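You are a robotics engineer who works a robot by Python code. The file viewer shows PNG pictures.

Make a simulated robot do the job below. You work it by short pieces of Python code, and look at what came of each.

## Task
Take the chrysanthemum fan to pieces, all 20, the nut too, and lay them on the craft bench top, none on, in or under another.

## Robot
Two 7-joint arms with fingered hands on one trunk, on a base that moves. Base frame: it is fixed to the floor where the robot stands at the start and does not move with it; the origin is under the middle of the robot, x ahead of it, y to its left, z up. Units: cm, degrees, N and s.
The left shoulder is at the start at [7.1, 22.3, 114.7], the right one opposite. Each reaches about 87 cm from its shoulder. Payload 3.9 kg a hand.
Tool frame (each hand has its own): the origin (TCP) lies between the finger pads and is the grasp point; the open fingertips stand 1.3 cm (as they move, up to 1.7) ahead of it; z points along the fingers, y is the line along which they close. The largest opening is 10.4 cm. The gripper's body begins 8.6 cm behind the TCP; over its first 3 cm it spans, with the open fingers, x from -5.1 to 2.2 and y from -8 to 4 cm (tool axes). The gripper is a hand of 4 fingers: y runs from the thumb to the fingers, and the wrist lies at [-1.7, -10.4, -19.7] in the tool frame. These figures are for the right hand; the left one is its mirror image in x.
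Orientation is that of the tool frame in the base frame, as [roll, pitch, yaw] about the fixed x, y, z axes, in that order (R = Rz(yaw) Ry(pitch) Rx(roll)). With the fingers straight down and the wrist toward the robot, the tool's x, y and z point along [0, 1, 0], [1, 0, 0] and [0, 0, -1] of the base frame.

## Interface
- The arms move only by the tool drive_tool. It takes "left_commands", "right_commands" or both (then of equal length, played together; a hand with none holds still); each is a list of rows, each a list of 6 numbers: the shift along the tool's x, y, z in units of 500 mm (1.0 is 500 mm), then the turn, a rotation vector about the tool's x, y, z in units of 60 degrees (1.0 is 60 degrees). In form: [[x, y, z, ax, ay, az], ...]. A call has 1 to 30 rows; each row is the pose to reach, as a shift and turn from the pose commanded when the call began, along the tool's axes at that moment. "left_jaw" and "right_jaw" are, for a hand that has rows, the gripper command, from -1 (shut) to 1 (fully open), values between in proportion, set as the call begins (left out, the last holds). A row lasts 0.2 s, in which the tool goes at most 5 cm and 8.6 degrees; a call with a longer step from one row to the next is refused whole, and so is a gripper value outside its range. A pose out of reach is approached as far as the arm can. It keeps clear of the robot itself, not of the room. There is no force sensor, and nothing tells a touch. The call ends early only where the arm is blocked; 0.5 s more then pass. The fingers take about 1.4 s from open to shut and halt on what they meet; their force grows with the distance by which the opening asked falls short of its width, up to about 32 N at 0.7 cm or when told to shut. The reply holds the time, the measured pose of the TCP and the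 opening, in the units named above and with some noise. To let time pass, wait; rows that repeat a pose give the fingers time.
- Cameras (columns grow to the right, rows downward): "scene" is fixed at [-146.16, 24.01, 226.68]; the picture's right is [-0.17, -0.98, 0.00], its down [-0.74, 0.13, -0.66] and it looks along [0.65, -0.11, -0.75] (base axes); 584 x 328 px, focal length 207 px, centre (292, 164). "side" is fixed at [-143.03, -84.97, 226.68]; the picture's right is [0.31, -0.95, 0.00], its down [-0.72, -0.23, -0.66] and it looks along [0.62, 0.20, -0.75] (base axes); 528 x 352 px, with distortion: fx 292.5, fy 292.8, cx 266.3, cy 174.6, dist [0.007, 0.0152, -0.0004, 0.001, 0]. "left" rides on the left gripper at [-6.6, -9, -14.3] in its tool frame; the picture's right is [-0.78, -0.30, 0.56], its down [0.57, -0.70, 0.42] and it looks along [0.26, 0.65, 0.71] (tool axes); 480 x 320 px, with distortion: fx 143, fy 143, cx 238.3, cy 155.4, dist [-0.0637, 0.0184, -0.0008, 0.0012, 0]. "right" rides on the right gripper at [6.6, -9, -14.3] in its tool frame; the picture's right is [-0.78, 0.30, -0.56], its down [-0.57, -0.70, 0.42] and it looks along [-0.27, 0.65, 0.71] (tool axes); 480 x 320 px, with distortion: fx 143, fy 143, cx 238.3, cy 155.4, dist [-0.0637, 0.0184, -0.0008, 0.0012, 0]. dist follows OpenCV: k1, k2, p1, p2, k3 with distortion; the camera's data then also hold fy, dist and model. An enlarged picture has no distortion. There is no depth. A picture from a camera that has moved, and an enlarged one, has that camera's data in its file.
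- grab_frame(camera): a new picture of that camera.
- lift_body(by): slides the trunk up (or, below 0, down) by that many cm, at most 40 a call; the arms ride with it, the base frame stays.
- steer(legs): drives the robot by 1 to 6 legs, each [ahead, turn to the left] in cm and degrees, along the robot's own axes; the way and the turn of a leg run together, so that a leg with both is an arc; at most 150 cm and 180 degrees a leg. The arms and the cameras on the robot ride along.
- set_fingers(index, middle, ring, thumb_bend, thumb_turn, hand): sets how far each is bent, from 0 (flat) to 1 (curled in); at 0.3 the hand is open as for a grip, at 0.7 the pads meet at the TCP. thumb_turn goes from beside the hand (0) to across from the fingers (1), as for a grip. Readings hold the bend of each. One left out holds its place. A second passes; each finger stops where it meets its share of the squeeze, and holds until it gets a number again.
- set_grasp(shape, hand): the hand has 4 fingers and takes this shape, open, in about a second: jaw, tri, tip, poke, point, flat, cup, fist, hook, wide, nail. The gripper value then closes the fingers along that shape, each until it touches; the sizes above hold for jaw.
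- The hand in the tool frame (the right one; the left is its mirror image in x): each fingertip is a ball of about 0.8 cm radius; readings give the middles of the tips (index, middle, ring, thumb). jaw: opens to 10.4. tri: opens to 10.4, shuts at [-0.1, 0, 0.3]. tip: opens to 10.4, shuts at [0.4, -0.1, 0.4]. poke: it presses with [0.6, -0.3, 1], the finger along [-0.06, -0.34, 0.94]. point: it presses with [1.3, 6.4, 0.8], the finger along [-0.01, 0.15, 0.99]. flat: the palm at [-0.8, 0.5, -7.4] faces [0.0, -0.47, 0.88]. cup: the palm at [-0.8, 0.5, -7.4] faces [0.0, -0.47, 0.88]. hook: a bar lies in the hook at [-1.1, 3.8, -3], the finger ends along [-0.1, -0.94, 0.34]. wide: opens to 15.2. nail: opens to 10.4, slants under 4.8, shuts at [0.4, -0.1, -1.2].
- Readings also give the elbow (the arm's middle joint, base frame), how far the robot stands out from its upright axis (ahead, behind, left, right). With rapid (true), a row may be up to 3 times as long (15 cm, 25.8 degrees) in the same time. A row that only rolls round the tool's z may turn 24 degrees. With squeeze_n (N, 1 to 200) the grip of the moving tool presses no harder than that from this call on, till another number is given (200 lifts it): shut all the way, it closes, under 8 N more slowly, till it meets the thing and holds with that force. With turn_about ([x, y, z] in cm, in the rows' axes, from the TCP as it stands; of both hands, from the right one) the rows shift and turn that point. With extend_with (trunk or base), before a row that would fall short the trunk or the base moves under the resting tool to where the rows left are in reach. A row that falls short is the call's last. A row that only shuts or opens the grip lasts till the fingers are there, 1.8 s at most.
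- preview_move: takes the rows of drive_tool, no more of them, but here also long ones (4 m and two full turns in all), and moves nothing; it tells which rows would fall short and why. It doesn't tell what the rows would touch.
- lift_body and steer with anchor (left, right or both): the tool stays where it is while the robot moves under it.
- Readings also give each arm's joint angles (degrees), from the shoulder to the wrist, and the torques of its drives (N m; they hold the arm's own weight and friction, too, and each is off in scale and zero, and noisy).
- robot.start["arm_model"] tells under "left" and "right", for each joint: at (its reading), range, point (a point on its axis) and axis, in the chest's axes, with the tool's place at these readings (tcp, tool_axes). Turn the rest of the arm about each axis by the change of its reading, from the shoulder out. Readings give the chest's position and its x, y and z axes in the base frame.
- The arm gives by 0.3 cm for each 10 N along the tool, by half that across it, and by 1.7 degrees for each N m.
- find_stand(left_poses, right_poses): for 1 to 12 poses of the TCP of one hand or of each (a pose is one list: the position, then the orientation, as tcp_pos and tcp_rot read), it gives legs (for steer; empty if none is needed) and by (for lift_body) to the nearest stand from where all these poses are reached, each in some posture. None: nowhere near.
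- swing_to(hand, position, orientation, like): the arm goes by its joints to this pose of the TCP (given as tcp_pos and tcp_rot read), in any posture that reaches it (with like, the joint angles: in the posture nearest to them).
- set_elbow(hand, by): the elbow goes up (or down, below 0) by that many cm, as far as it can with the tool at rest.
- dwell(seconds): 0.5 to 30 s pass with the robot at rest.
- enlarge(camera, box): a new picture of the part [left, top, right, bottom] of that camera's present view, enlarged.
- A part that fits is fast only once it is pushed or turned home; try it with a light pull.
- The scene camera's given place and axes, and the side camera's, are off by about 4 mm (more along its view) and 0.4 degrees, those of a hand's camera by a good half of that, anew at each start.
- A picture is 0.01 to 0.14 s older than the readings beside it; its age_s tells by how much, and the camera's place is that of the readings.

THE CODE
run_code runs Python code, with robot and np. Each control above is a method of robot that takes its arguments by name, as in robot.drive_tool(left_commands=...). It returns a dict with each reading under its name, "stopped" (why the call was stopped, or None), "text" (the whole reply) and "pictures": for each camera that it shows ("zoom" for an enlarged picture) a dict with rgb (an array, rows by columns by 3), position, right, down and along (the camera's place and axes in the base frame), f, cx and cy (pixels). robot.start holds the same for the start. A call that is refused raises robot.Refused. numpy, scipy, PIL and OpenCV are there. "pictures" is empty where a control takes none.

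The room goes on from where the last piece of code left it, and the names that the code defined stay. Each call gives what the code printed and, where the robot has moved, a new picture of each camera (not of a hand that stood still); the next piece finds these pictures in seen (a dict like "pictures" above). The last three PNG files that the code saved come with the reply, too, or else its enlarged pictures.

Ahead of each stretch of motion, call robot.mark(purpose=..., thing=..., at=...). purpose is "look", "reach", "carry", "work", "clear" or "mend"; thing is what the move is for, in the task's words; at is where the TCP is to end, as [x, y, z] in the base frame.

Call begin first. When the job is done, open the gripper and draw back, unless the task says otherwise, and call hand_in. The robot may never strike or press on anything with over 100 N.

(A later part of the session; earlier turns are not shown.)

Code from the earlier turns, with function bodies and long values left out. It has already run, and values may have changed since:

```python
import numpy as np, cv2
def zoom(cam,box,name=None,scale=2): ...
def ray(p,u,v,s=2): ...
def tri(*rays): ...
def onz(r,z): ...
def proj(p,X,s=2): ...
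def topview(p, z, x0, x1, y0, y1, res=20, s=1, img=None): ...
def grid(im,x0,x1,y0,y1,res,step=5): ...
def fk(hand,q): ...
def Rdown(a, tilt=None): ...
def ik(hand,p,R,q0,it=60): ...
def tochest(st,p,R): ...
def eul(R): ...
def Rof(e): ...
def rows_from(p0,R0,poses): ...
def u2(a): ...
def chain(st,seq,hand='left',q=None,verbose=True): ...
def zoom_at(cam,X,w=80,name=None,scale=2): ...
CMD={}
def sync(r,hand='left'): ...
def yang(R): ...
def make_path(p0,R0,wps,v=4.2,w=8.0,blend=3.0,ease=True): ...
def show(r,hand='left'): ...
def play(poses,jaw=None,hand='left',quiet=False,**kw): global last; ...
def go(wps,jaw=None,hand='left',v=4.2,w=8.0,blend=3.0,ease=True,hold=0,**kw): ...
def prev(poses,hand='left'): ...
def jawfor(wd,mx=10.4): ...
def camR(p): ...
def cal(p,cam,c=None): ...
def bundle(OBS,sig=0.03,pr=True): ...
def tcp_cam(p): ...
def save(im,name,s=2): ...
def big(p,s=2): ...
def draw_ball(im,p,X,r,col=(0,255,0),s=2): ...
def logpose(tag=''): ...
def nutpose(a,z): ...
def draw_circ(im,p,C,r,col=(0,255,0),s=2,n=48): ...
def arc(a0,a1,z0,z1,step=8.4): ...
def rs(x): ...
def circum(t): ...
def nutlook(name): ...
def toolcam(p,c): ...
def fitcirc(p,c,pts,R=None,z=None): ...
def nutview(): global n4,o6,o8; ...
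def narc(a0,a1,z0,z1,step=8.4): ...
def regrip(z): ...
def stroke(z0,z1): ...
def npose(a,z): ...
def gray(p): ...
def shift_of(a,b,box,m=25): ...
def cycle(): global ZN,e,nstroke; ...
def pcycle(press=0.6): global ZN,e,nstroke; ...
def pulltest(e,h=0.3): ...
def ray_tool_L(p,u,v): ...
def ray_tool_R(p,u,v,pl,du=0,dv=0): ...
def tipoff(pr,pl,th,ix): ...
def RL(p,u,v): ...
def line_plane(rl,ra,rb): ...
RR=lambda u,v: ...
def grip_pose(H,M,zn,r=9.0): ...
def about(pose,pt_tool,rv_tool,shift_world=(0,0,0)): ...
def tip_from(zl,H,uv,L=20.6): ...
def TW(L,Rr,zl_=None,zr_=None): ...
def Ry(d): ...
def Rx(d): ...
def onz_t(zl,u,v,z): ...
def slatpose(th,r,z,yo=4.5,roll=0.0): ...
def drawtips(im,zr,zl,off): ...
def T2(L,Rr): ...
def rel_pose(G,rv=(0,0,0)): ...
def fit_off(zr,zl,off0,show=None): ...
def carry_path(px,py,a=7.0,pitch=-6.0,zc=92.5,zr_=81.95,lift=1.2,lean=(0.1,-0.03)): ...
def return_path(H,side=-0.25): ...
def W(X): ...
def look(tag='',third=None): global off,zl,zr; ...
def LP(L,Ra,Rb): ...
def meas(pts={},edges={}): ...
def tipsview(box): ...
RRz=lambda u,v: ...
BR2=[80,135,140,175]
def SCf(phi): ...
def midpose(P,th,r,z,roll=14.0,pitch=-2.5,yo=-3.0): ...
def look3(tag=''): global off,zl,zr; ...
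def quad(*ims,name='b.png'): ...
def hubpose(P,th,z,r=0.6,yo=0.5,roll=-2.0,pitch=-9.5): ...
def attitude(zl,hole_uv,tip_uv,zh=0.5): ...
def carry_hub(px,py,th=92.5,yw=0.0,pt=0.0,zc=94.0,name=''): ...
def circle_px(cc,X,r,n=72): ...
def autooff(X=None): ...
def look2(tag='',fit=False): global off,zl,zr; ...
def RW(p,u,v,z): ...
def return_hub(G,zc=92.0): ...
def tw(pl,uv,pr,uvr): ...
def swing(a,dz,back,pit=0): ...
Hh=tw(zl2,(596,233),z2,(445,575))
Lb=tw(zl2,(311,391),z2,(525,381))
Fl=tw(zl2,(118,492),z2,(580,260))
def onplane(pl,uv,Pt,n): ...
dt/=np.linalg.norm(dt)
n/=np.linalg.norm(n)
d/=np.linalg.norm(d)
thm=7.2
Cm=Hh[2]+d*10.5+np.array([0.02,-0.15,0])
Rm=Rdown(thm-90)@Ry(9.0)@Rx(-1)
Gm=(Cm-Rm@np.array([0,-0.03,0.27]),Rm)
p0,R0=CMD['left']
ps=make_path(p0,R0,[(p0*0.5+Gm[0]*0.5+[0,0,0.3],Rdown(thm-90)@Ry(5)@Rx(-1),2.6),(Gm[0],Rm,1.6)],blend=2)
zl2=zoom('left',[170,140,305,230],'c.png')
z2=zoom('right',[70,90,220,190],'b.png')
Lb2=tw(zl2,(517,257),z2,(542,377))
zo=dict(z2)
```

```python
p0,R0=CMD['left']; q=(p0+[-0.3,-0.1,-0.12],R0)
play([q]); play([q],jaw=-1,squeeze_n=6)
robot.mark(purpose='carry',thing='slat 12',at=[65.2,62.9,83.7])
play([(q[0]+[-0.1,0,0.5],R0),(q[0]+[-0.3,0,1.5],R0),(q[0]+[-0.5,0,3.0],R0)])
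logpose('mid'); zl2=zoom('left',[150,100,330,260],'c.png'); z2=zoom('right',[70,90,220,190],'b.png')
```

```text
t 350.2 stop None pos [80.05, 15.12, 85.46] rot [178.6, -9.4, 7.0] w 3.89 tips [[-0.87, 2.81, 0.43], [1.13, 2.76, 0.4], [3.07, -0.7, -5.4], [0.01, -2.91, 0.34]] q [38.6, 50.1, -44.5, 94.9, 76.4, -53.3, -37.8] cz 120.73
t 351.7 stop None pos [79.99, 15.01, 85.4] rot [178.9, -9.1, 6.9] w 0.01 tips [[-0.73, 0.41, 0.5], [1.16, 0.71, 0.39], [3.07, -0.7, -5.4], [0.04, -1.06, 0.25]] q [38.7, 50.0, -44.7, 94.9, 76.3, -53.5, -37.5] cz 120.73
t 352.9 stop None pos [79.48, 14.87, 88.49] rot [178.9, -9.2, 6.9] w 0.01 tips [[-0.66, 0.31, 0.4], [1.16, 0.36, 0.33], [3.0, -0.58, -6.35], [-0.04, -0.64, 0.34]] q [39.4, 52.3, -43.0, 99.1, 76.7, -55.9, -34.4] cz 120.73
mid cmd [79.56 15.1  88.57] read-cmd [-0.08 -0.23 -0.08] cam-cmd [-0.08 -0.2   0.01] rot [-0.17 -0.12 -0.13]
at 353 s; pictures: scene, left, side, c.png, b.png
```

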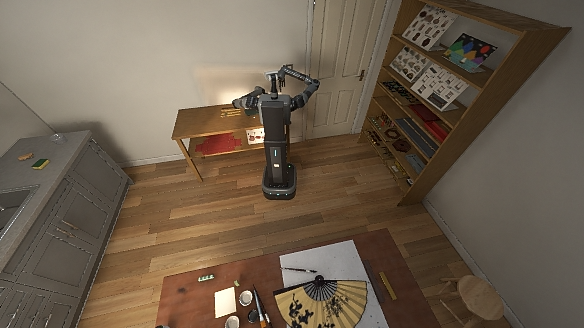

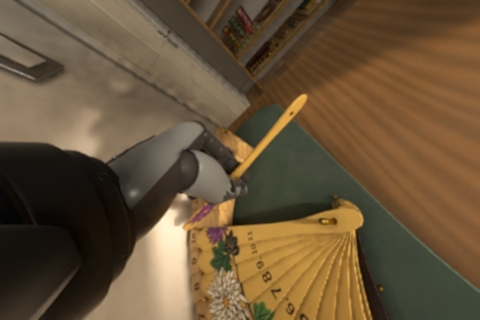

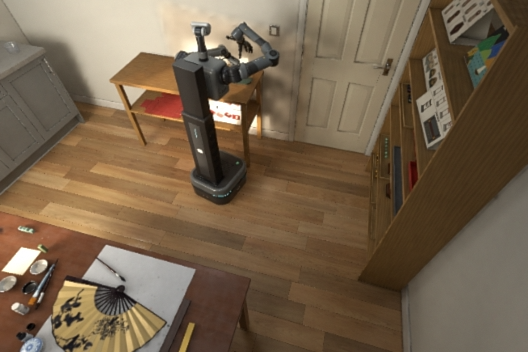

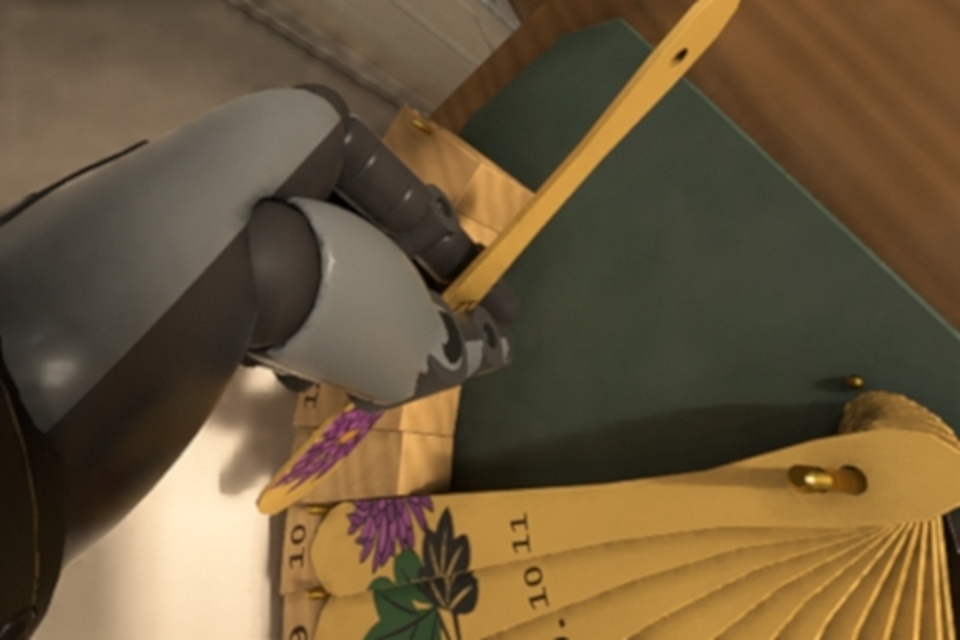

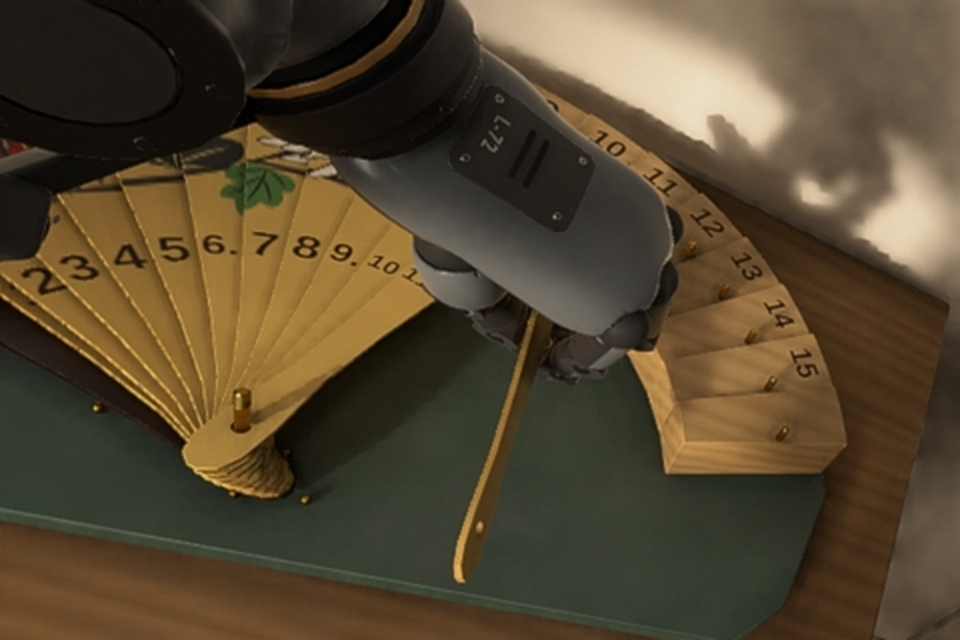

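```python
Hh=tw(zl2,(680,55),z2,(480,528)); print('hole',Hh)
Tp=tip_from(zl2,Hh[0],(263,508)); print('tip',Tp.round(2),W(Tp))
e=(Tp-Hh[0])/20.6; print(e, Hh[0]+e*(-Hh[0][0]/e[0]), -Hh[0][0]/e[0])
za=zoom('left',[160,190,235,240],'a.png'); zb=zoom('left',[215,160,260,200],'b.png'); zc=zoom('right',[135,125,180,155],'c.png')
```

```text
hole (array([-9.12,  0.75, -3.67]), [0.14, 0.14], array([70.14, 13.22, 90.78]))
tip [10.93 -1.35  0.58] [90.2  17.8  89.68]
[ 0.97314662 -0.10215718  0.20627546] [ 0.         -0.20738242 -1.73685633] 9.371660768094726
at 353 s; pictures: a.png, b.png, c.png
```

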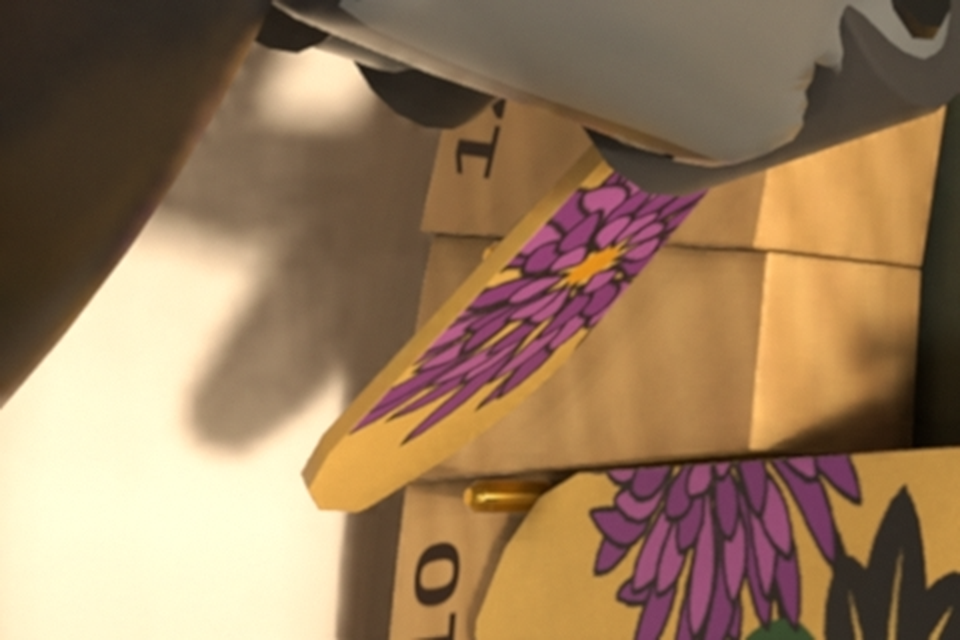

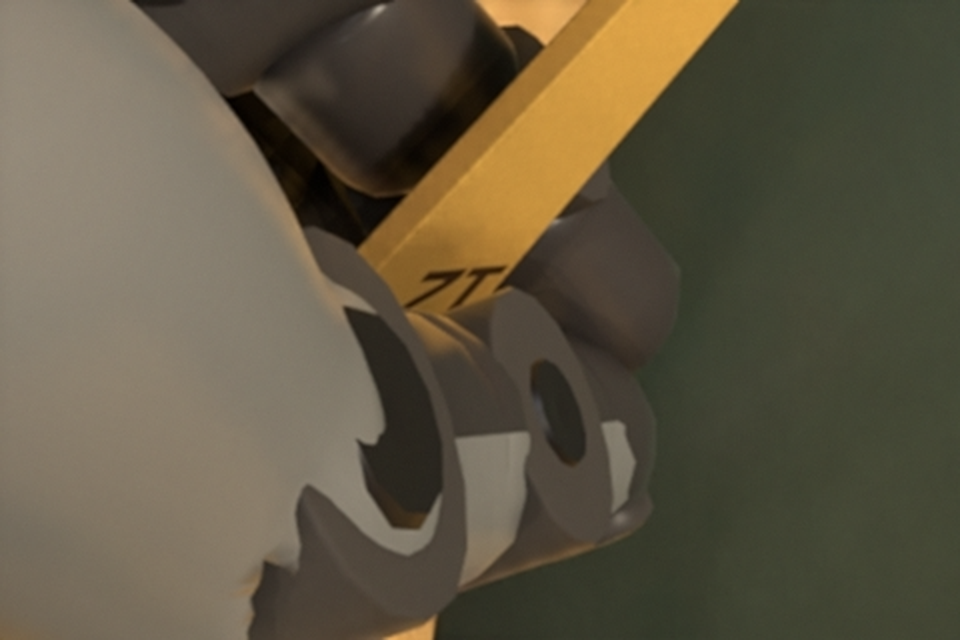

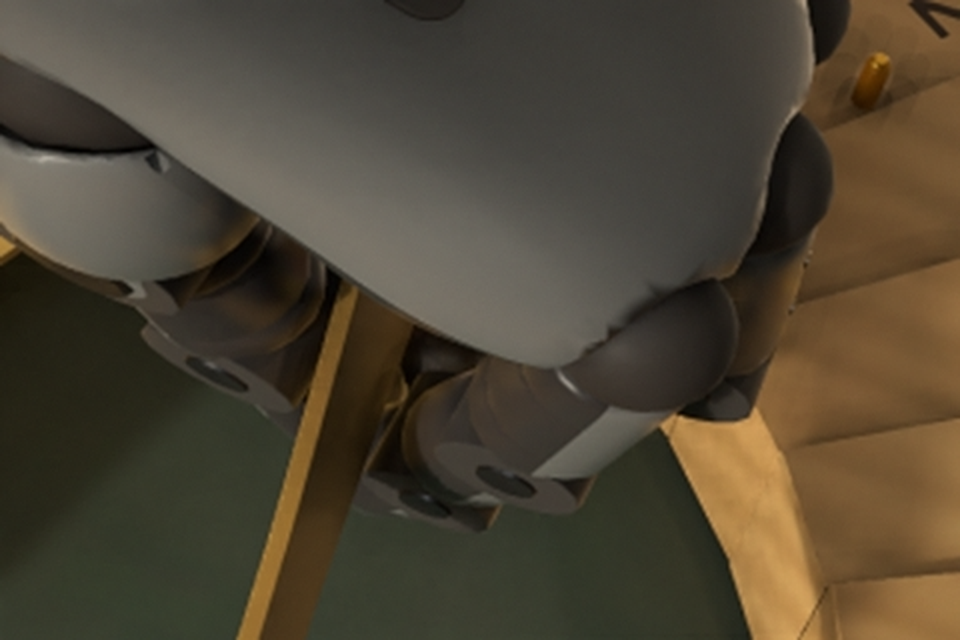

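```python
p0,R0=CMD['left']
Rp=Rdown(86.5-90)@Ry(5); pp=np.array([64.9,61.7,83.7])
wps=[(np.array([78.0,19.0,93.0]),Rdown(12-90)@Ry(10),2.2),(np.array([66.5,54,91.5]),Rdown(82-90)@Ry(9),3.4),(np.array([65.0,61.5,86.0]),Rdown(86.5-90)@Ry(7),2.2),(pp,Rp,0.8)]
ps=make_path(p0,R0,wps,blend=3.5,w=6.0); print(len(ps),prev(ps))
for p,R in ps[::2]: print(p.round(1),(p+R@np.array([-11,0.9,-3.2])).round(1),(p+R@np.array([8.5,-1,1.7])).round(1))
```

```text
23 every row is in reach
left fingertips at the last pose, as now bent (base frame): [[65.3, 60.8, 83.1], [65.3, 62.6, 83.3], [64.5, 64.0, 90.1], [64.3, 61.6, 83.2]]
[79.3 15.9 89.4] [68.1 13.4 90.9] [87.7 18.1 89.1]
[78.1 18.9 92.3] [67.1 15.8 93.5] [86.4 21.7 92.1]
[76.3 24.2 92.8] [66.1 19.1 94. ] [83.9 28.5 92.6]
[74.3 30.2 92.5] [65.4 23.  93.8] [80.9 35.9 92.3]
[72.4 36.2 92.3] [65.2 27.3 93.6] [77.6 43.1 92. ]
[70.4 42.1 92. ] [65.2 32.  93.4] [74.1 50.  91.7]
[68.4 48.1 91.8] [65.4 37.1 93.2] [70.4 56.6 91.4]
[66.6 53.9 91. ] [65.9 42.5 92.5] [66.8 62.6 90.7]
[65.8 57.6 88.9] [65.5 46.2 90.5] [65.7 66.3 88.4]
[65.1 60.9 86.2] [65.3 49.5 88. ] [64.6 69.6 85.6]
[64.9 61.6 84.8] [65.2 50.3 86.9] [64.5 70.3 84. ]
[64.9 61.7 83.7] [65.1 50.4 85.9] [64.4 70.4 82.7]
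at 353 s; pictures: scene, side
```

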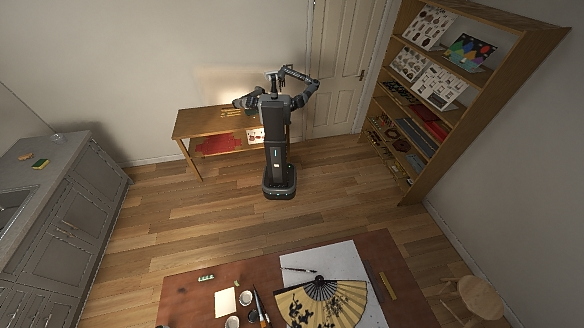

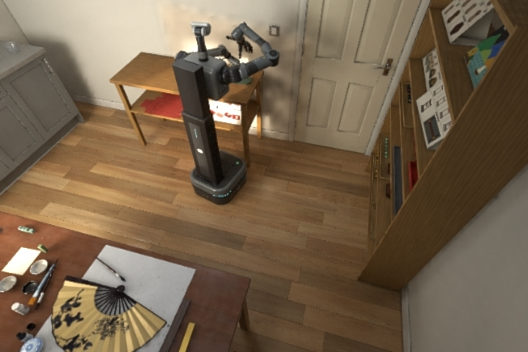

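```python
Rp=Rdown(86.5-90)@Ry(9); pp=np.array([64.9,61.7,83.65])
wps=[(np.array([78.0,19.0,93.0]),Rdown(12-90)@Ry(10),2.2),(np.array([66.5,54,91.5]),Rdown(82-90)@Ry(9.5),3.4),(np.array([65.0,61.5,86.0]),Rp,2.2),(pp,Rp,0.8)]
ps=make_path(p0,R0,wps,blend=3.5,w=6.0); t=prev(ps); assert 'every row' in t,t
play(ps); zl2=zoom('left',[120,80,360,280],'c.png')
```

```text
t 357.9 stop None pos [65.02, 61.54, 83.63] rot [179.9, -8.9, 86.4] w 0.01 tips [[-0.66, 0.31, 0.4], [1.16, 0.36, 0.33], [3.04, -0.45, -6.34], [-0.04, -0.64, 0.34]] q [-46.2, 68.8, 14.6, 113.6, 41.7, -34.8, 25.5] cz 120.78
at 358 s; pictures: scene, left, side, c.png
```

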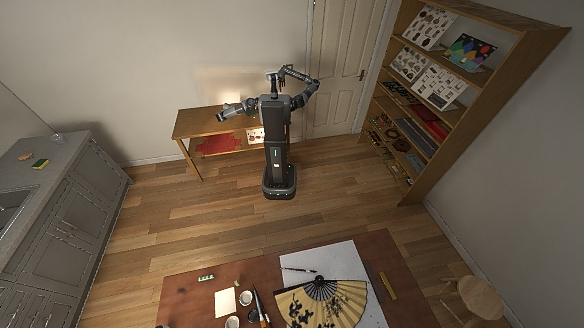

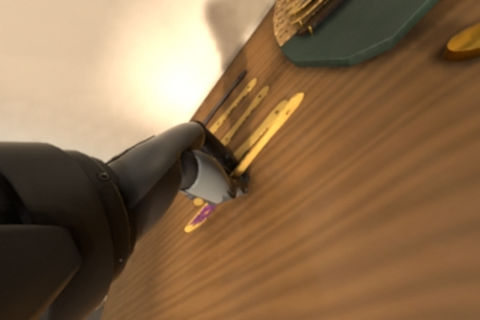

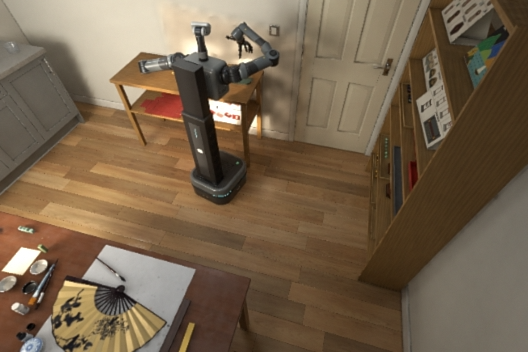

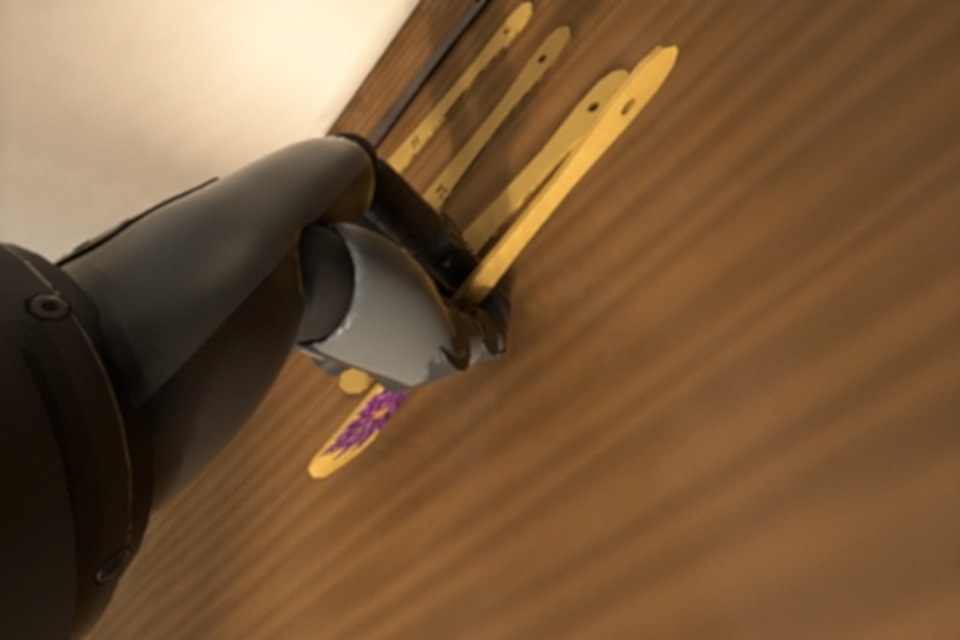

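```python
robot.mark(purpose='clear',thing='slat 12',at=[64.9,61.7,86.1])
play([CMD['left']],jaw=jawfor(3.6)); zl2=zoom('left',[120,80,360,280],'c.png')
z1=zoom('right',BR2,'a.png'); z2=zoom('right',[0,60,240,220],'b.png')
```

```text
t 359.1 stop None pos [64.97, 61.5, 83.6] rot [179.8, -8.9, 86.4] w 3.45 tips [[-0.89, 2.53, 0.41], [1.14, 2.52, 0.41], [2.99, -0.73, -5.39], [-0.01, -2.6, 0.34]] q [-46.2, 68.7, 14.5, 113.6, 41.6, -34.8, 25.6] cz 120.78
at 359 s; pictures: scene, left, side, c.png, a.png, b.png
```

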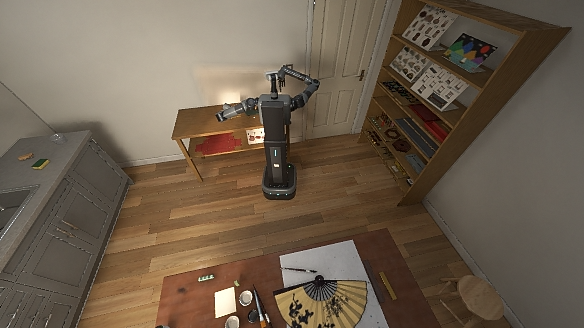

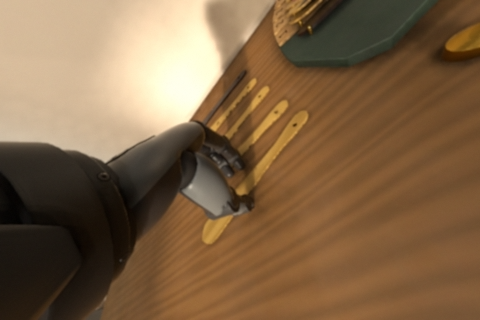

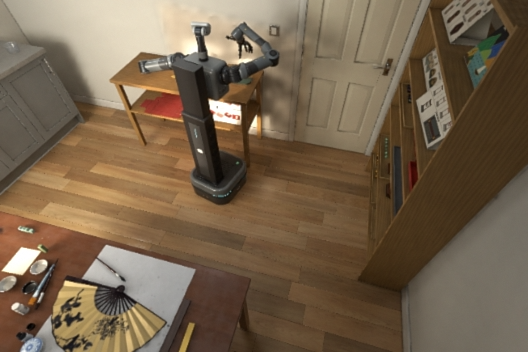

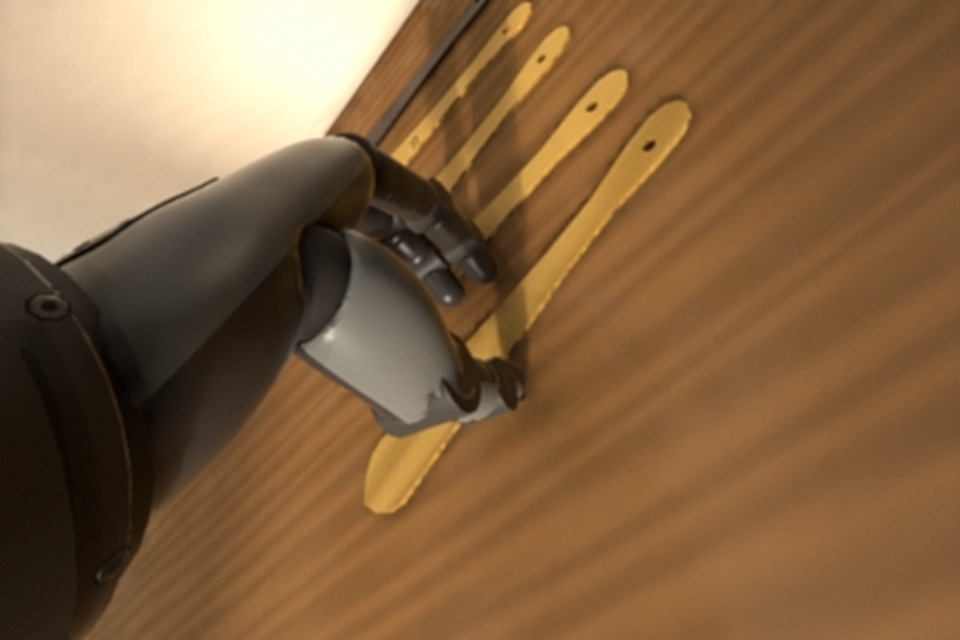

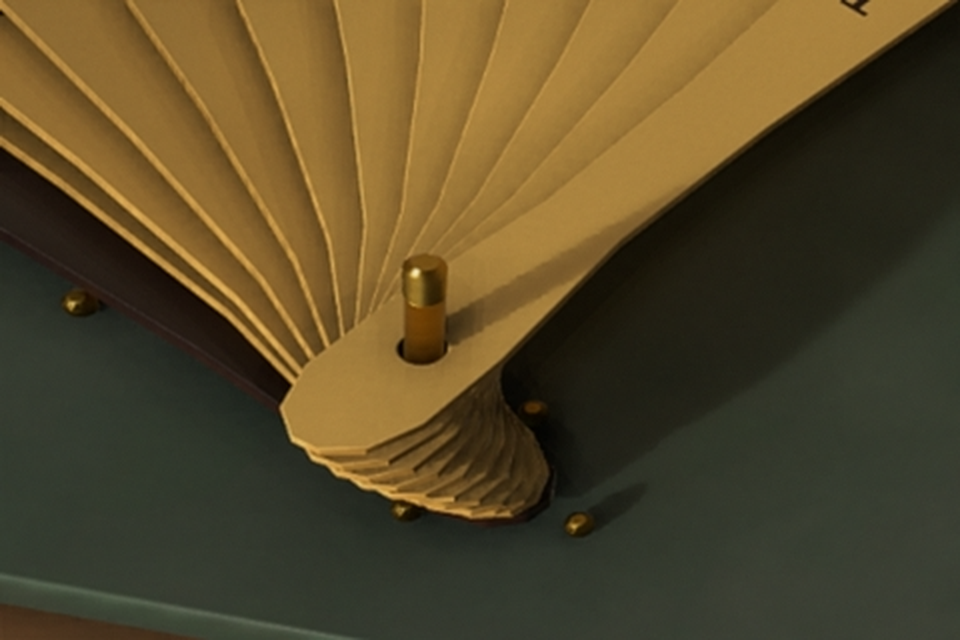

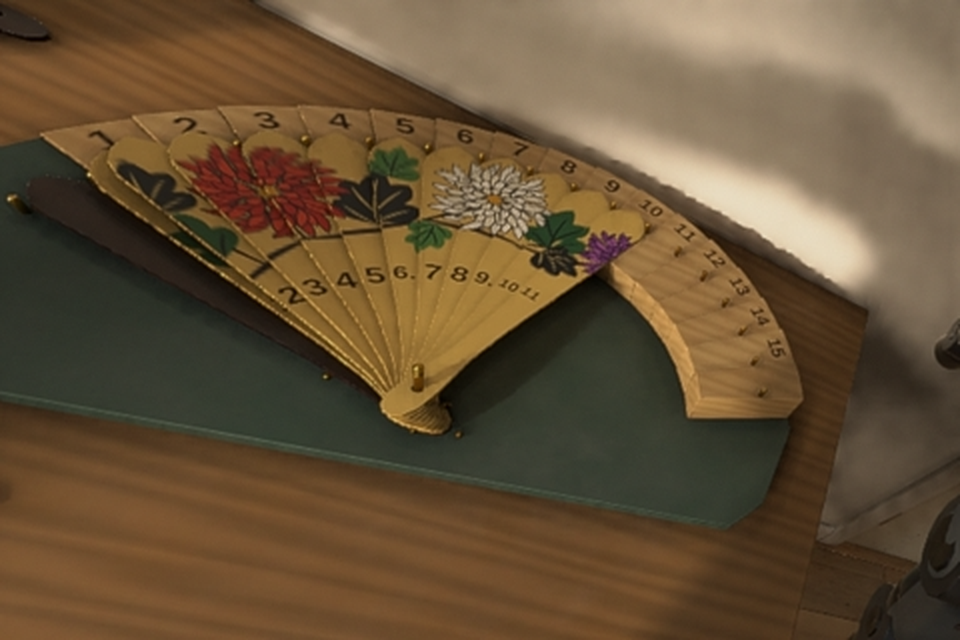

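```python
def benchpt(pl,uv,z=82.39):
    o,d=ray_tool_L(pl,*uv); p,R=CMD['left']; o=p+R@o; d=R@d; return (o+d*(z-o[2])/d[2]).round(1)
for uv in [(650,146),(380,512),(592,106),(542,59)]: print(benchpt(zl2,uv))
print('hole',RW(z1,423,349,86.77),'top',RW(z1,425,264,89.2))
zt=zoom('right',[110,95,185,145],'b.png')
```

```text
[66.3 52.2 82.4]
[61.5 71.2 82.4]
[70.2 52.6 82.4]
[75.3 52.5 82.4]
hole [72.27 22.24 86.77] top [72.63 22.14 89.2 ]
at 359 s; pictures: b.png
```

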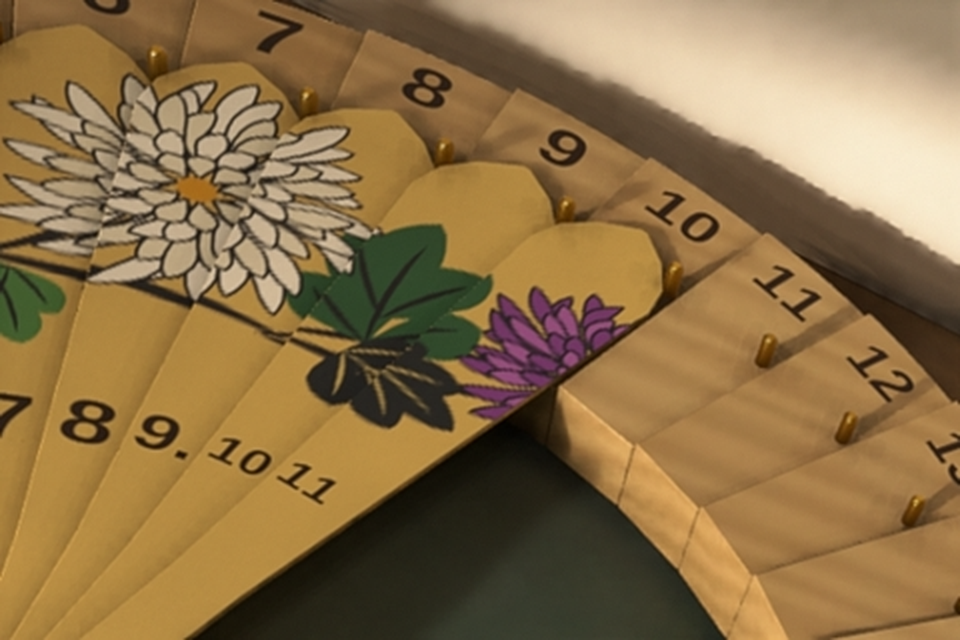

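```python
Hh=RW(z1,423,349,86.77)
for nm,uv in [('t11',(648,232)),('t10',(527,168)),('t9',(392,111)),('t8',(242,63)),('t7',(78,25))]:
    T_=RW(zt,*uv,86.4-0.235*(11-int(nm[1:]))); d=T_-Hh; print(nm,T_,np.linalg.norm(d[:2]).round(2),np.degrees(np.arctan2(d[1],d[0])).round(1))
A_=RW(zt,190,638,86.65); B_=RW(zt,640,318,86.45); print(A_,B_,np.degrees(np.arctan2(*(B_-A_)[1::-1])))
```

```text
t11 [92.83 18.7  86.4 ] 20.86 -9.8
t10 [93.03 21.87 86.16] 20.76 -1.0
t9 [92.79 25.04 85.93] 20.71 7.8
t8 [92.09 28.11 85.7 ] 20.67 16.5
t7 [90.97 31.03 85.46] 20.66 25.2
[76.74 20.81 86.65] [90.01 17.65 86.45] -13.394443479274608
at 359 s; pictures: none, as the robot has not moved
```

```python
BR2=[85,135,145,175]
P=np.array([72.22,22.36]); th=-9.8; z=86.77
G=hubpose(P,th,z); ps=return_hub(G)
robot.mark(purpose='reach',thing='slat 11',at=G[0].round(1).tolist())
play(ps); look2('s11',fit=True)
```

```text
t 363.3 stop None pos [72.83, 22.18, 87.24] rot [177.9, 9.6, -9.3] w 3.47 tips [[-0.89, 2.53, 0.41], [1.14, 2.52, 0.41], [2.99, -0.73, -5.39], [0.04, -2.69, 0.31]] q [35.1, 52.8, -33.1, 90.9, 99.9, -80.7, -55.6] cz 120.77
s11 cmd [72.89 22.22 87.26] read-cmd [-0.06 -0.04 -0.02] cam-cmd [ 0.11 -0.06  0.02] rot [-0.07  0.08  0.06]
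offset fit (np.float64(28.652900974144504), (np.float64(-8.0), np.float64(-7.0)))
at 363 s; pictures: scene, left, side, c.png, a.png
```

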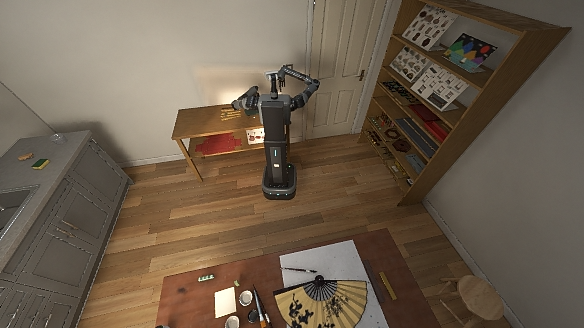

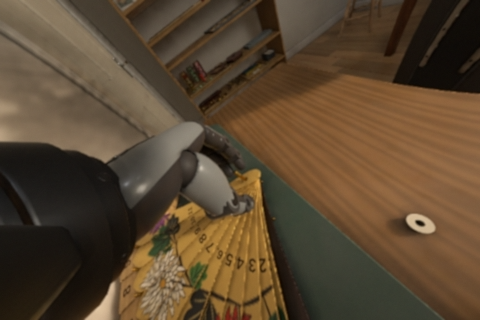

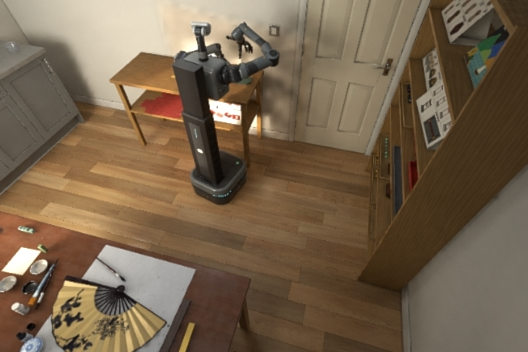

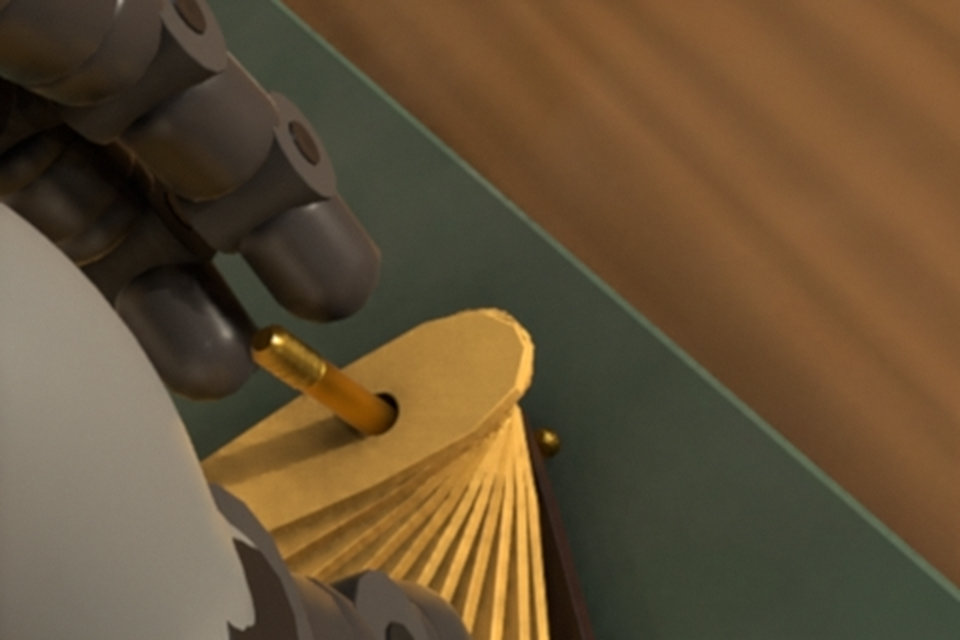

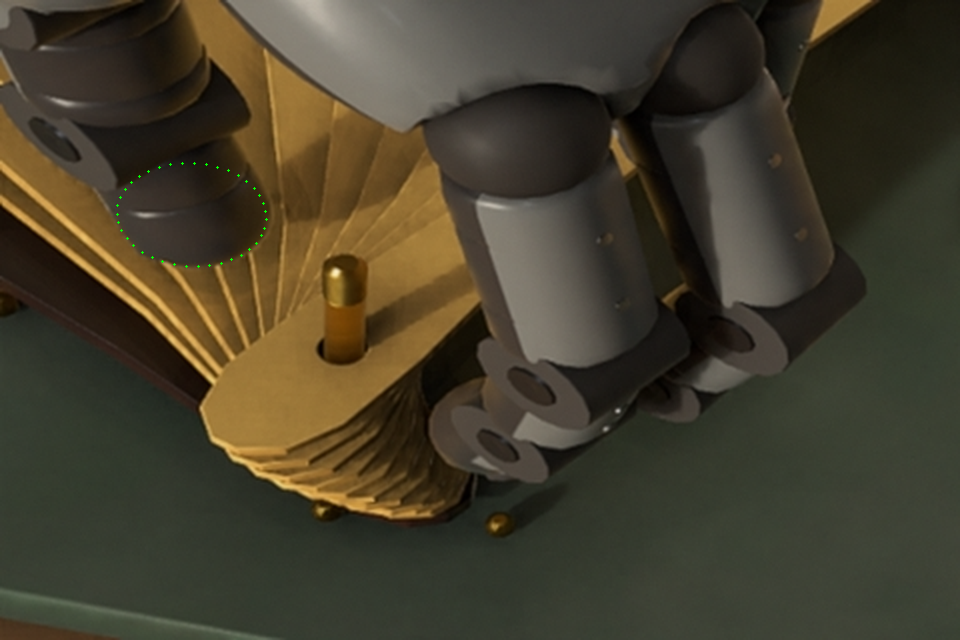

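```python
m=meas({'hole':((376,414),(343,349)),'top':((266,343),(345,264))})
```

```text
hole [-0.75  0.18  0.61] [0.06, 0.06] [72.03 22.16 86.79]
top [-0.76  0.26 -1.74] [0.08, 0.08] [72.4  22.1  89.11]
at 363 s; pictures: none, as the robot has not moved
```

```python
p0,R0=CMD['left']; g=(p0+R0@np.array([-0.1,0.12,0.06]),R0)
play([g]); play([g],jaw=-1,squeeze_n=6)
look2('s11 shut')
```

```text
t 364.0 stop None pos [72.58, 22.01, 87.1] rot [178.0, 9.4, -9.3] w 3.47 tips [[-0.89, 2.53, 0.41], [1.14, 2.52, 0.41], [2.99, -0.73, -5.39], [0.04, -2.69, 0.31]] q [34.7, 53.0, -33.1, 91.7, 99.8, -80.4, -55.2] cz 120.77
t 365.7 stop None pos [72.59, 22.06, 87.13] rot [178.0, 9.5, -9.3] w 1.17 tips [[-0.81, 1.53, 0.45], [1.15, 1.52, 0.36], [3.03, -0.75, -5.92], [-0.08, -1.38, 0.29]] q [34.7, 53.0, -33.1, 91.7, 99.8, -80.5, -55.2] cz 120.78
s11 shut cmd [72.76 22.12 87.23] read-cmd [-0.17 -0.06 -0.1 ] cam-cmd [-0.04 -0.02  0.13] rot [-0.07  0.03  0.04]
at 366 s; pictures: scene, left, side, a.png, c.png
```

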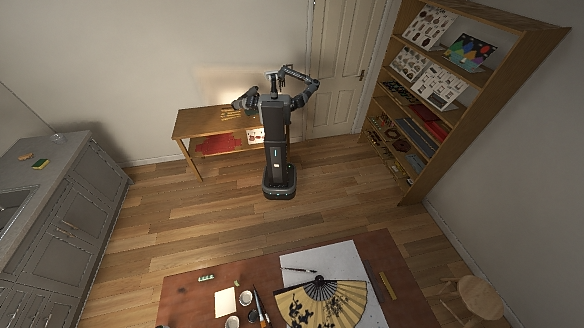

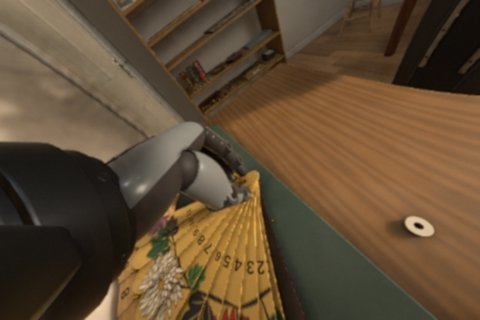

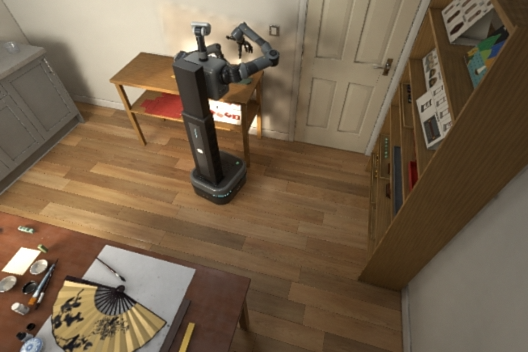

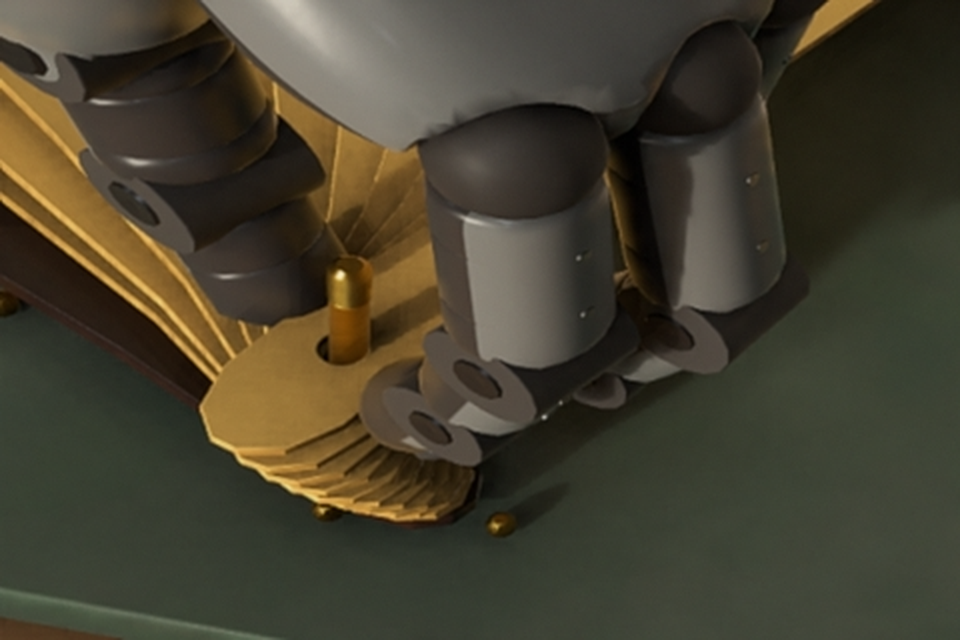

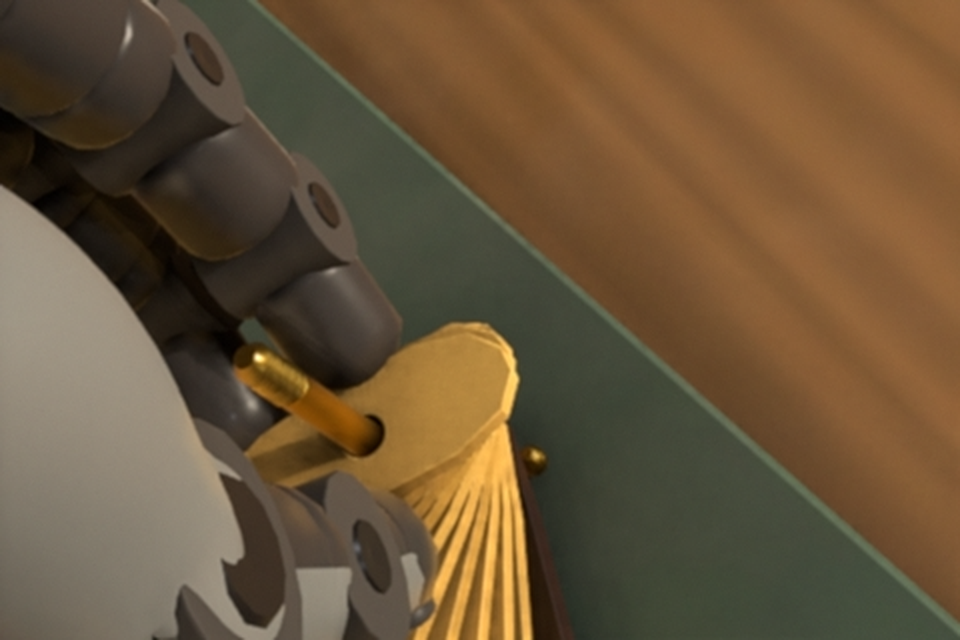

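```python
m2=meas({'hole':((362,435),(343,349))})
g=CMD['left']; e=np.r_[u2(th),0]; HP=[-0.55,0,0.6]
ps=[about(g,HP,[0,a,0],e*s+[0,0,dz]) for a,s,dz in ((0.8,-0.03,0.25),(1.8,-0.03,0.65),(2.5,0.06,1.1))]
robot.mark(purpose='work',thing='slat 11 off the post',at=ps[-1][0].round(1).tolist())
play(ps); look2('s11 up'); zt=zoom('right',[110,95,185,145],'b.png')
```

```text
hole [-0.52 -0.02  0.5 ] [0.06, 0.06] [72.18 22.22 86.82]
t 366.9 stop None pos [72.58, 21.89, 88.32] rot [178.0, 6.8, -9.6] w 1.08 tips [[-0.82, 1.36, 0.39], [1.08, 1.41, 0.41], [2.99, -0.51, -6.38], [-0.08, -1.38, 0.29]] q [33.6, 54.6, -31.8, 95.3, 99.1, -79.0, -54.6] cz 120.77
s11 up cmd [72.8  22.11 88.35] read-cmd [-0.22 -0.22 -0.03] cam-cmd [-0.15 -0.08  0.13] rot [-0.06 -0.09 -0.18]
at 367 s; pictures: scene, left, side, a.png, c.png, b.png
```

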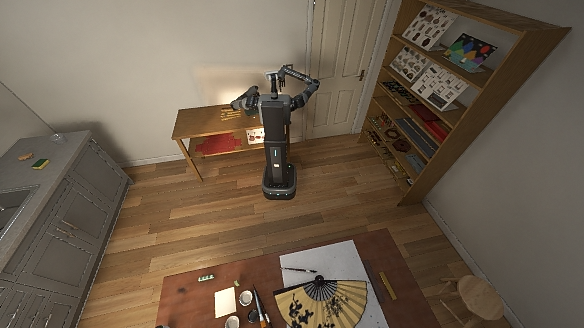

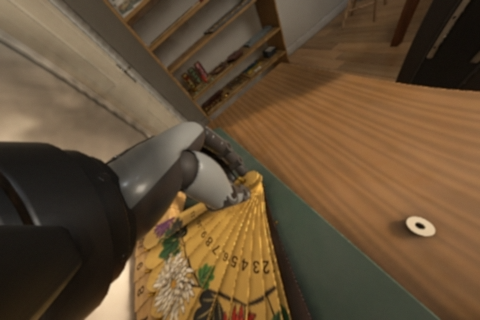

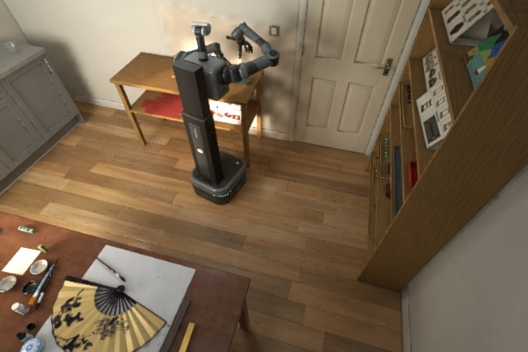

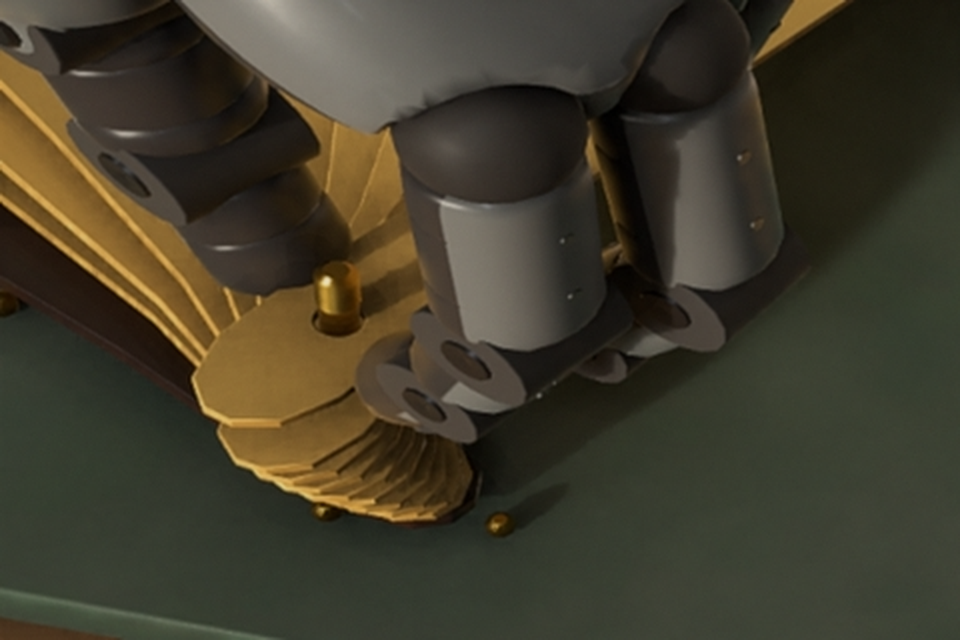

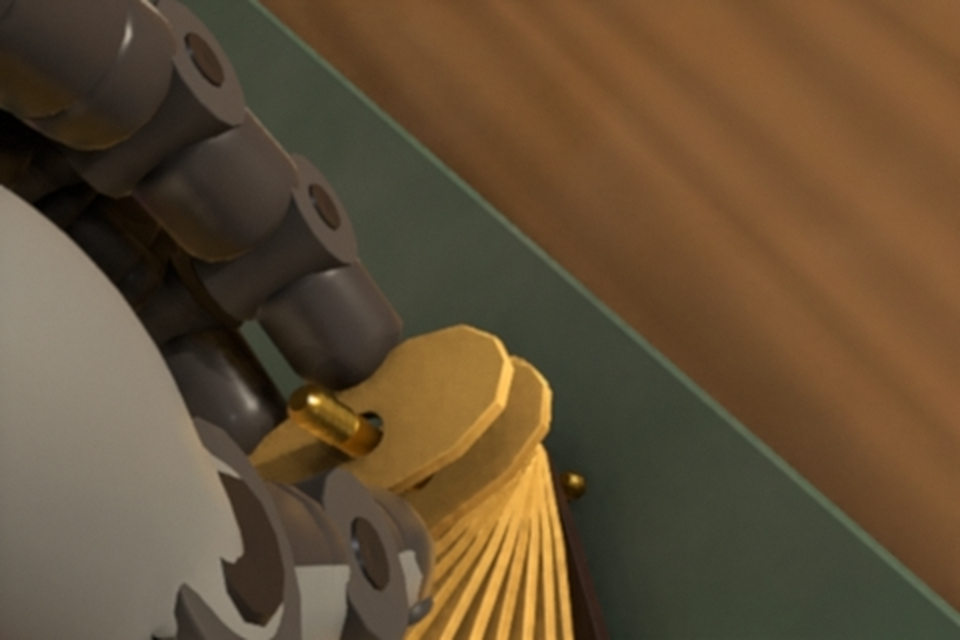

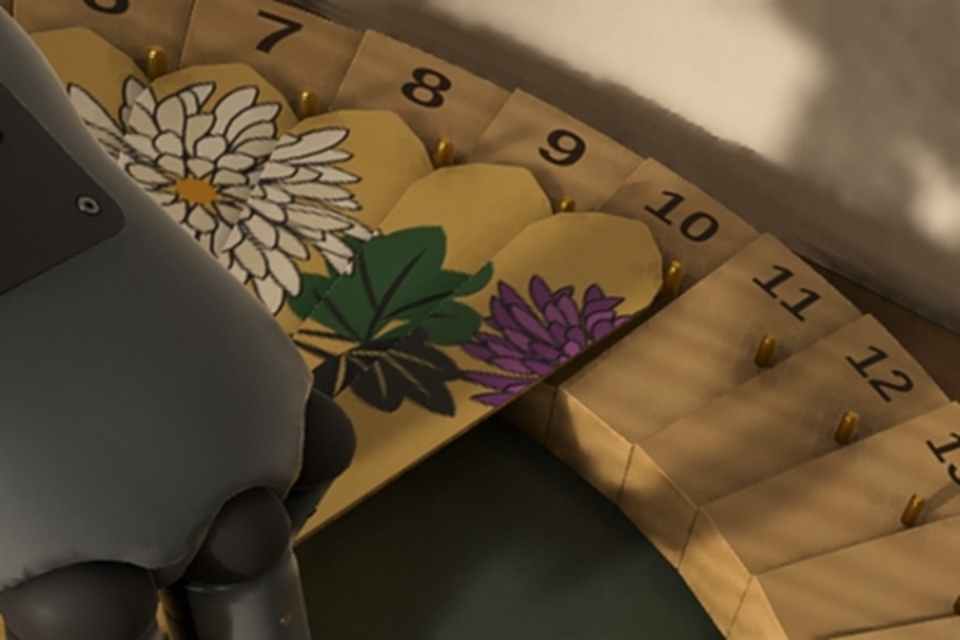

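```python
g=CMD['left']
ps=[about(g,HP,[0,a,-b],e*s+[0,0,dz]) for a,b,s,dz in ((2,0.2,-0.04,0.03),(4,0.4,-0.05,0.06),(6,0.5,-0.03,0.1))]
play(ps); look2('s11 tip'); zt=zoom('right',[110,95,185,145],'b.png')
```

```text
t 367.8 stop None pos [72.58, 21.92, 88.52] rot [177.9, 1.1, -8.8] w 1.07 tips [[-0.82, 1.36, 0.39], [1.11, 1.45, 0.49], [2.99, -0.51, -6.38], [-0.08, -1.38, 0.29]] q [30.7, 58.0, -31.3, 101.4, 97.2, -73.0, -55.0] cz 120.64
s11 tip cmd [72.71 22.13 88.51] read-cmd [-0.13 -0.21  0.01] cam-cmd [-0.06 -0.19  0.11] rot [-0.11  0.01 -0.31]
at 368 s; pictures: scene, left, side, a.png, c.png, b.png
```

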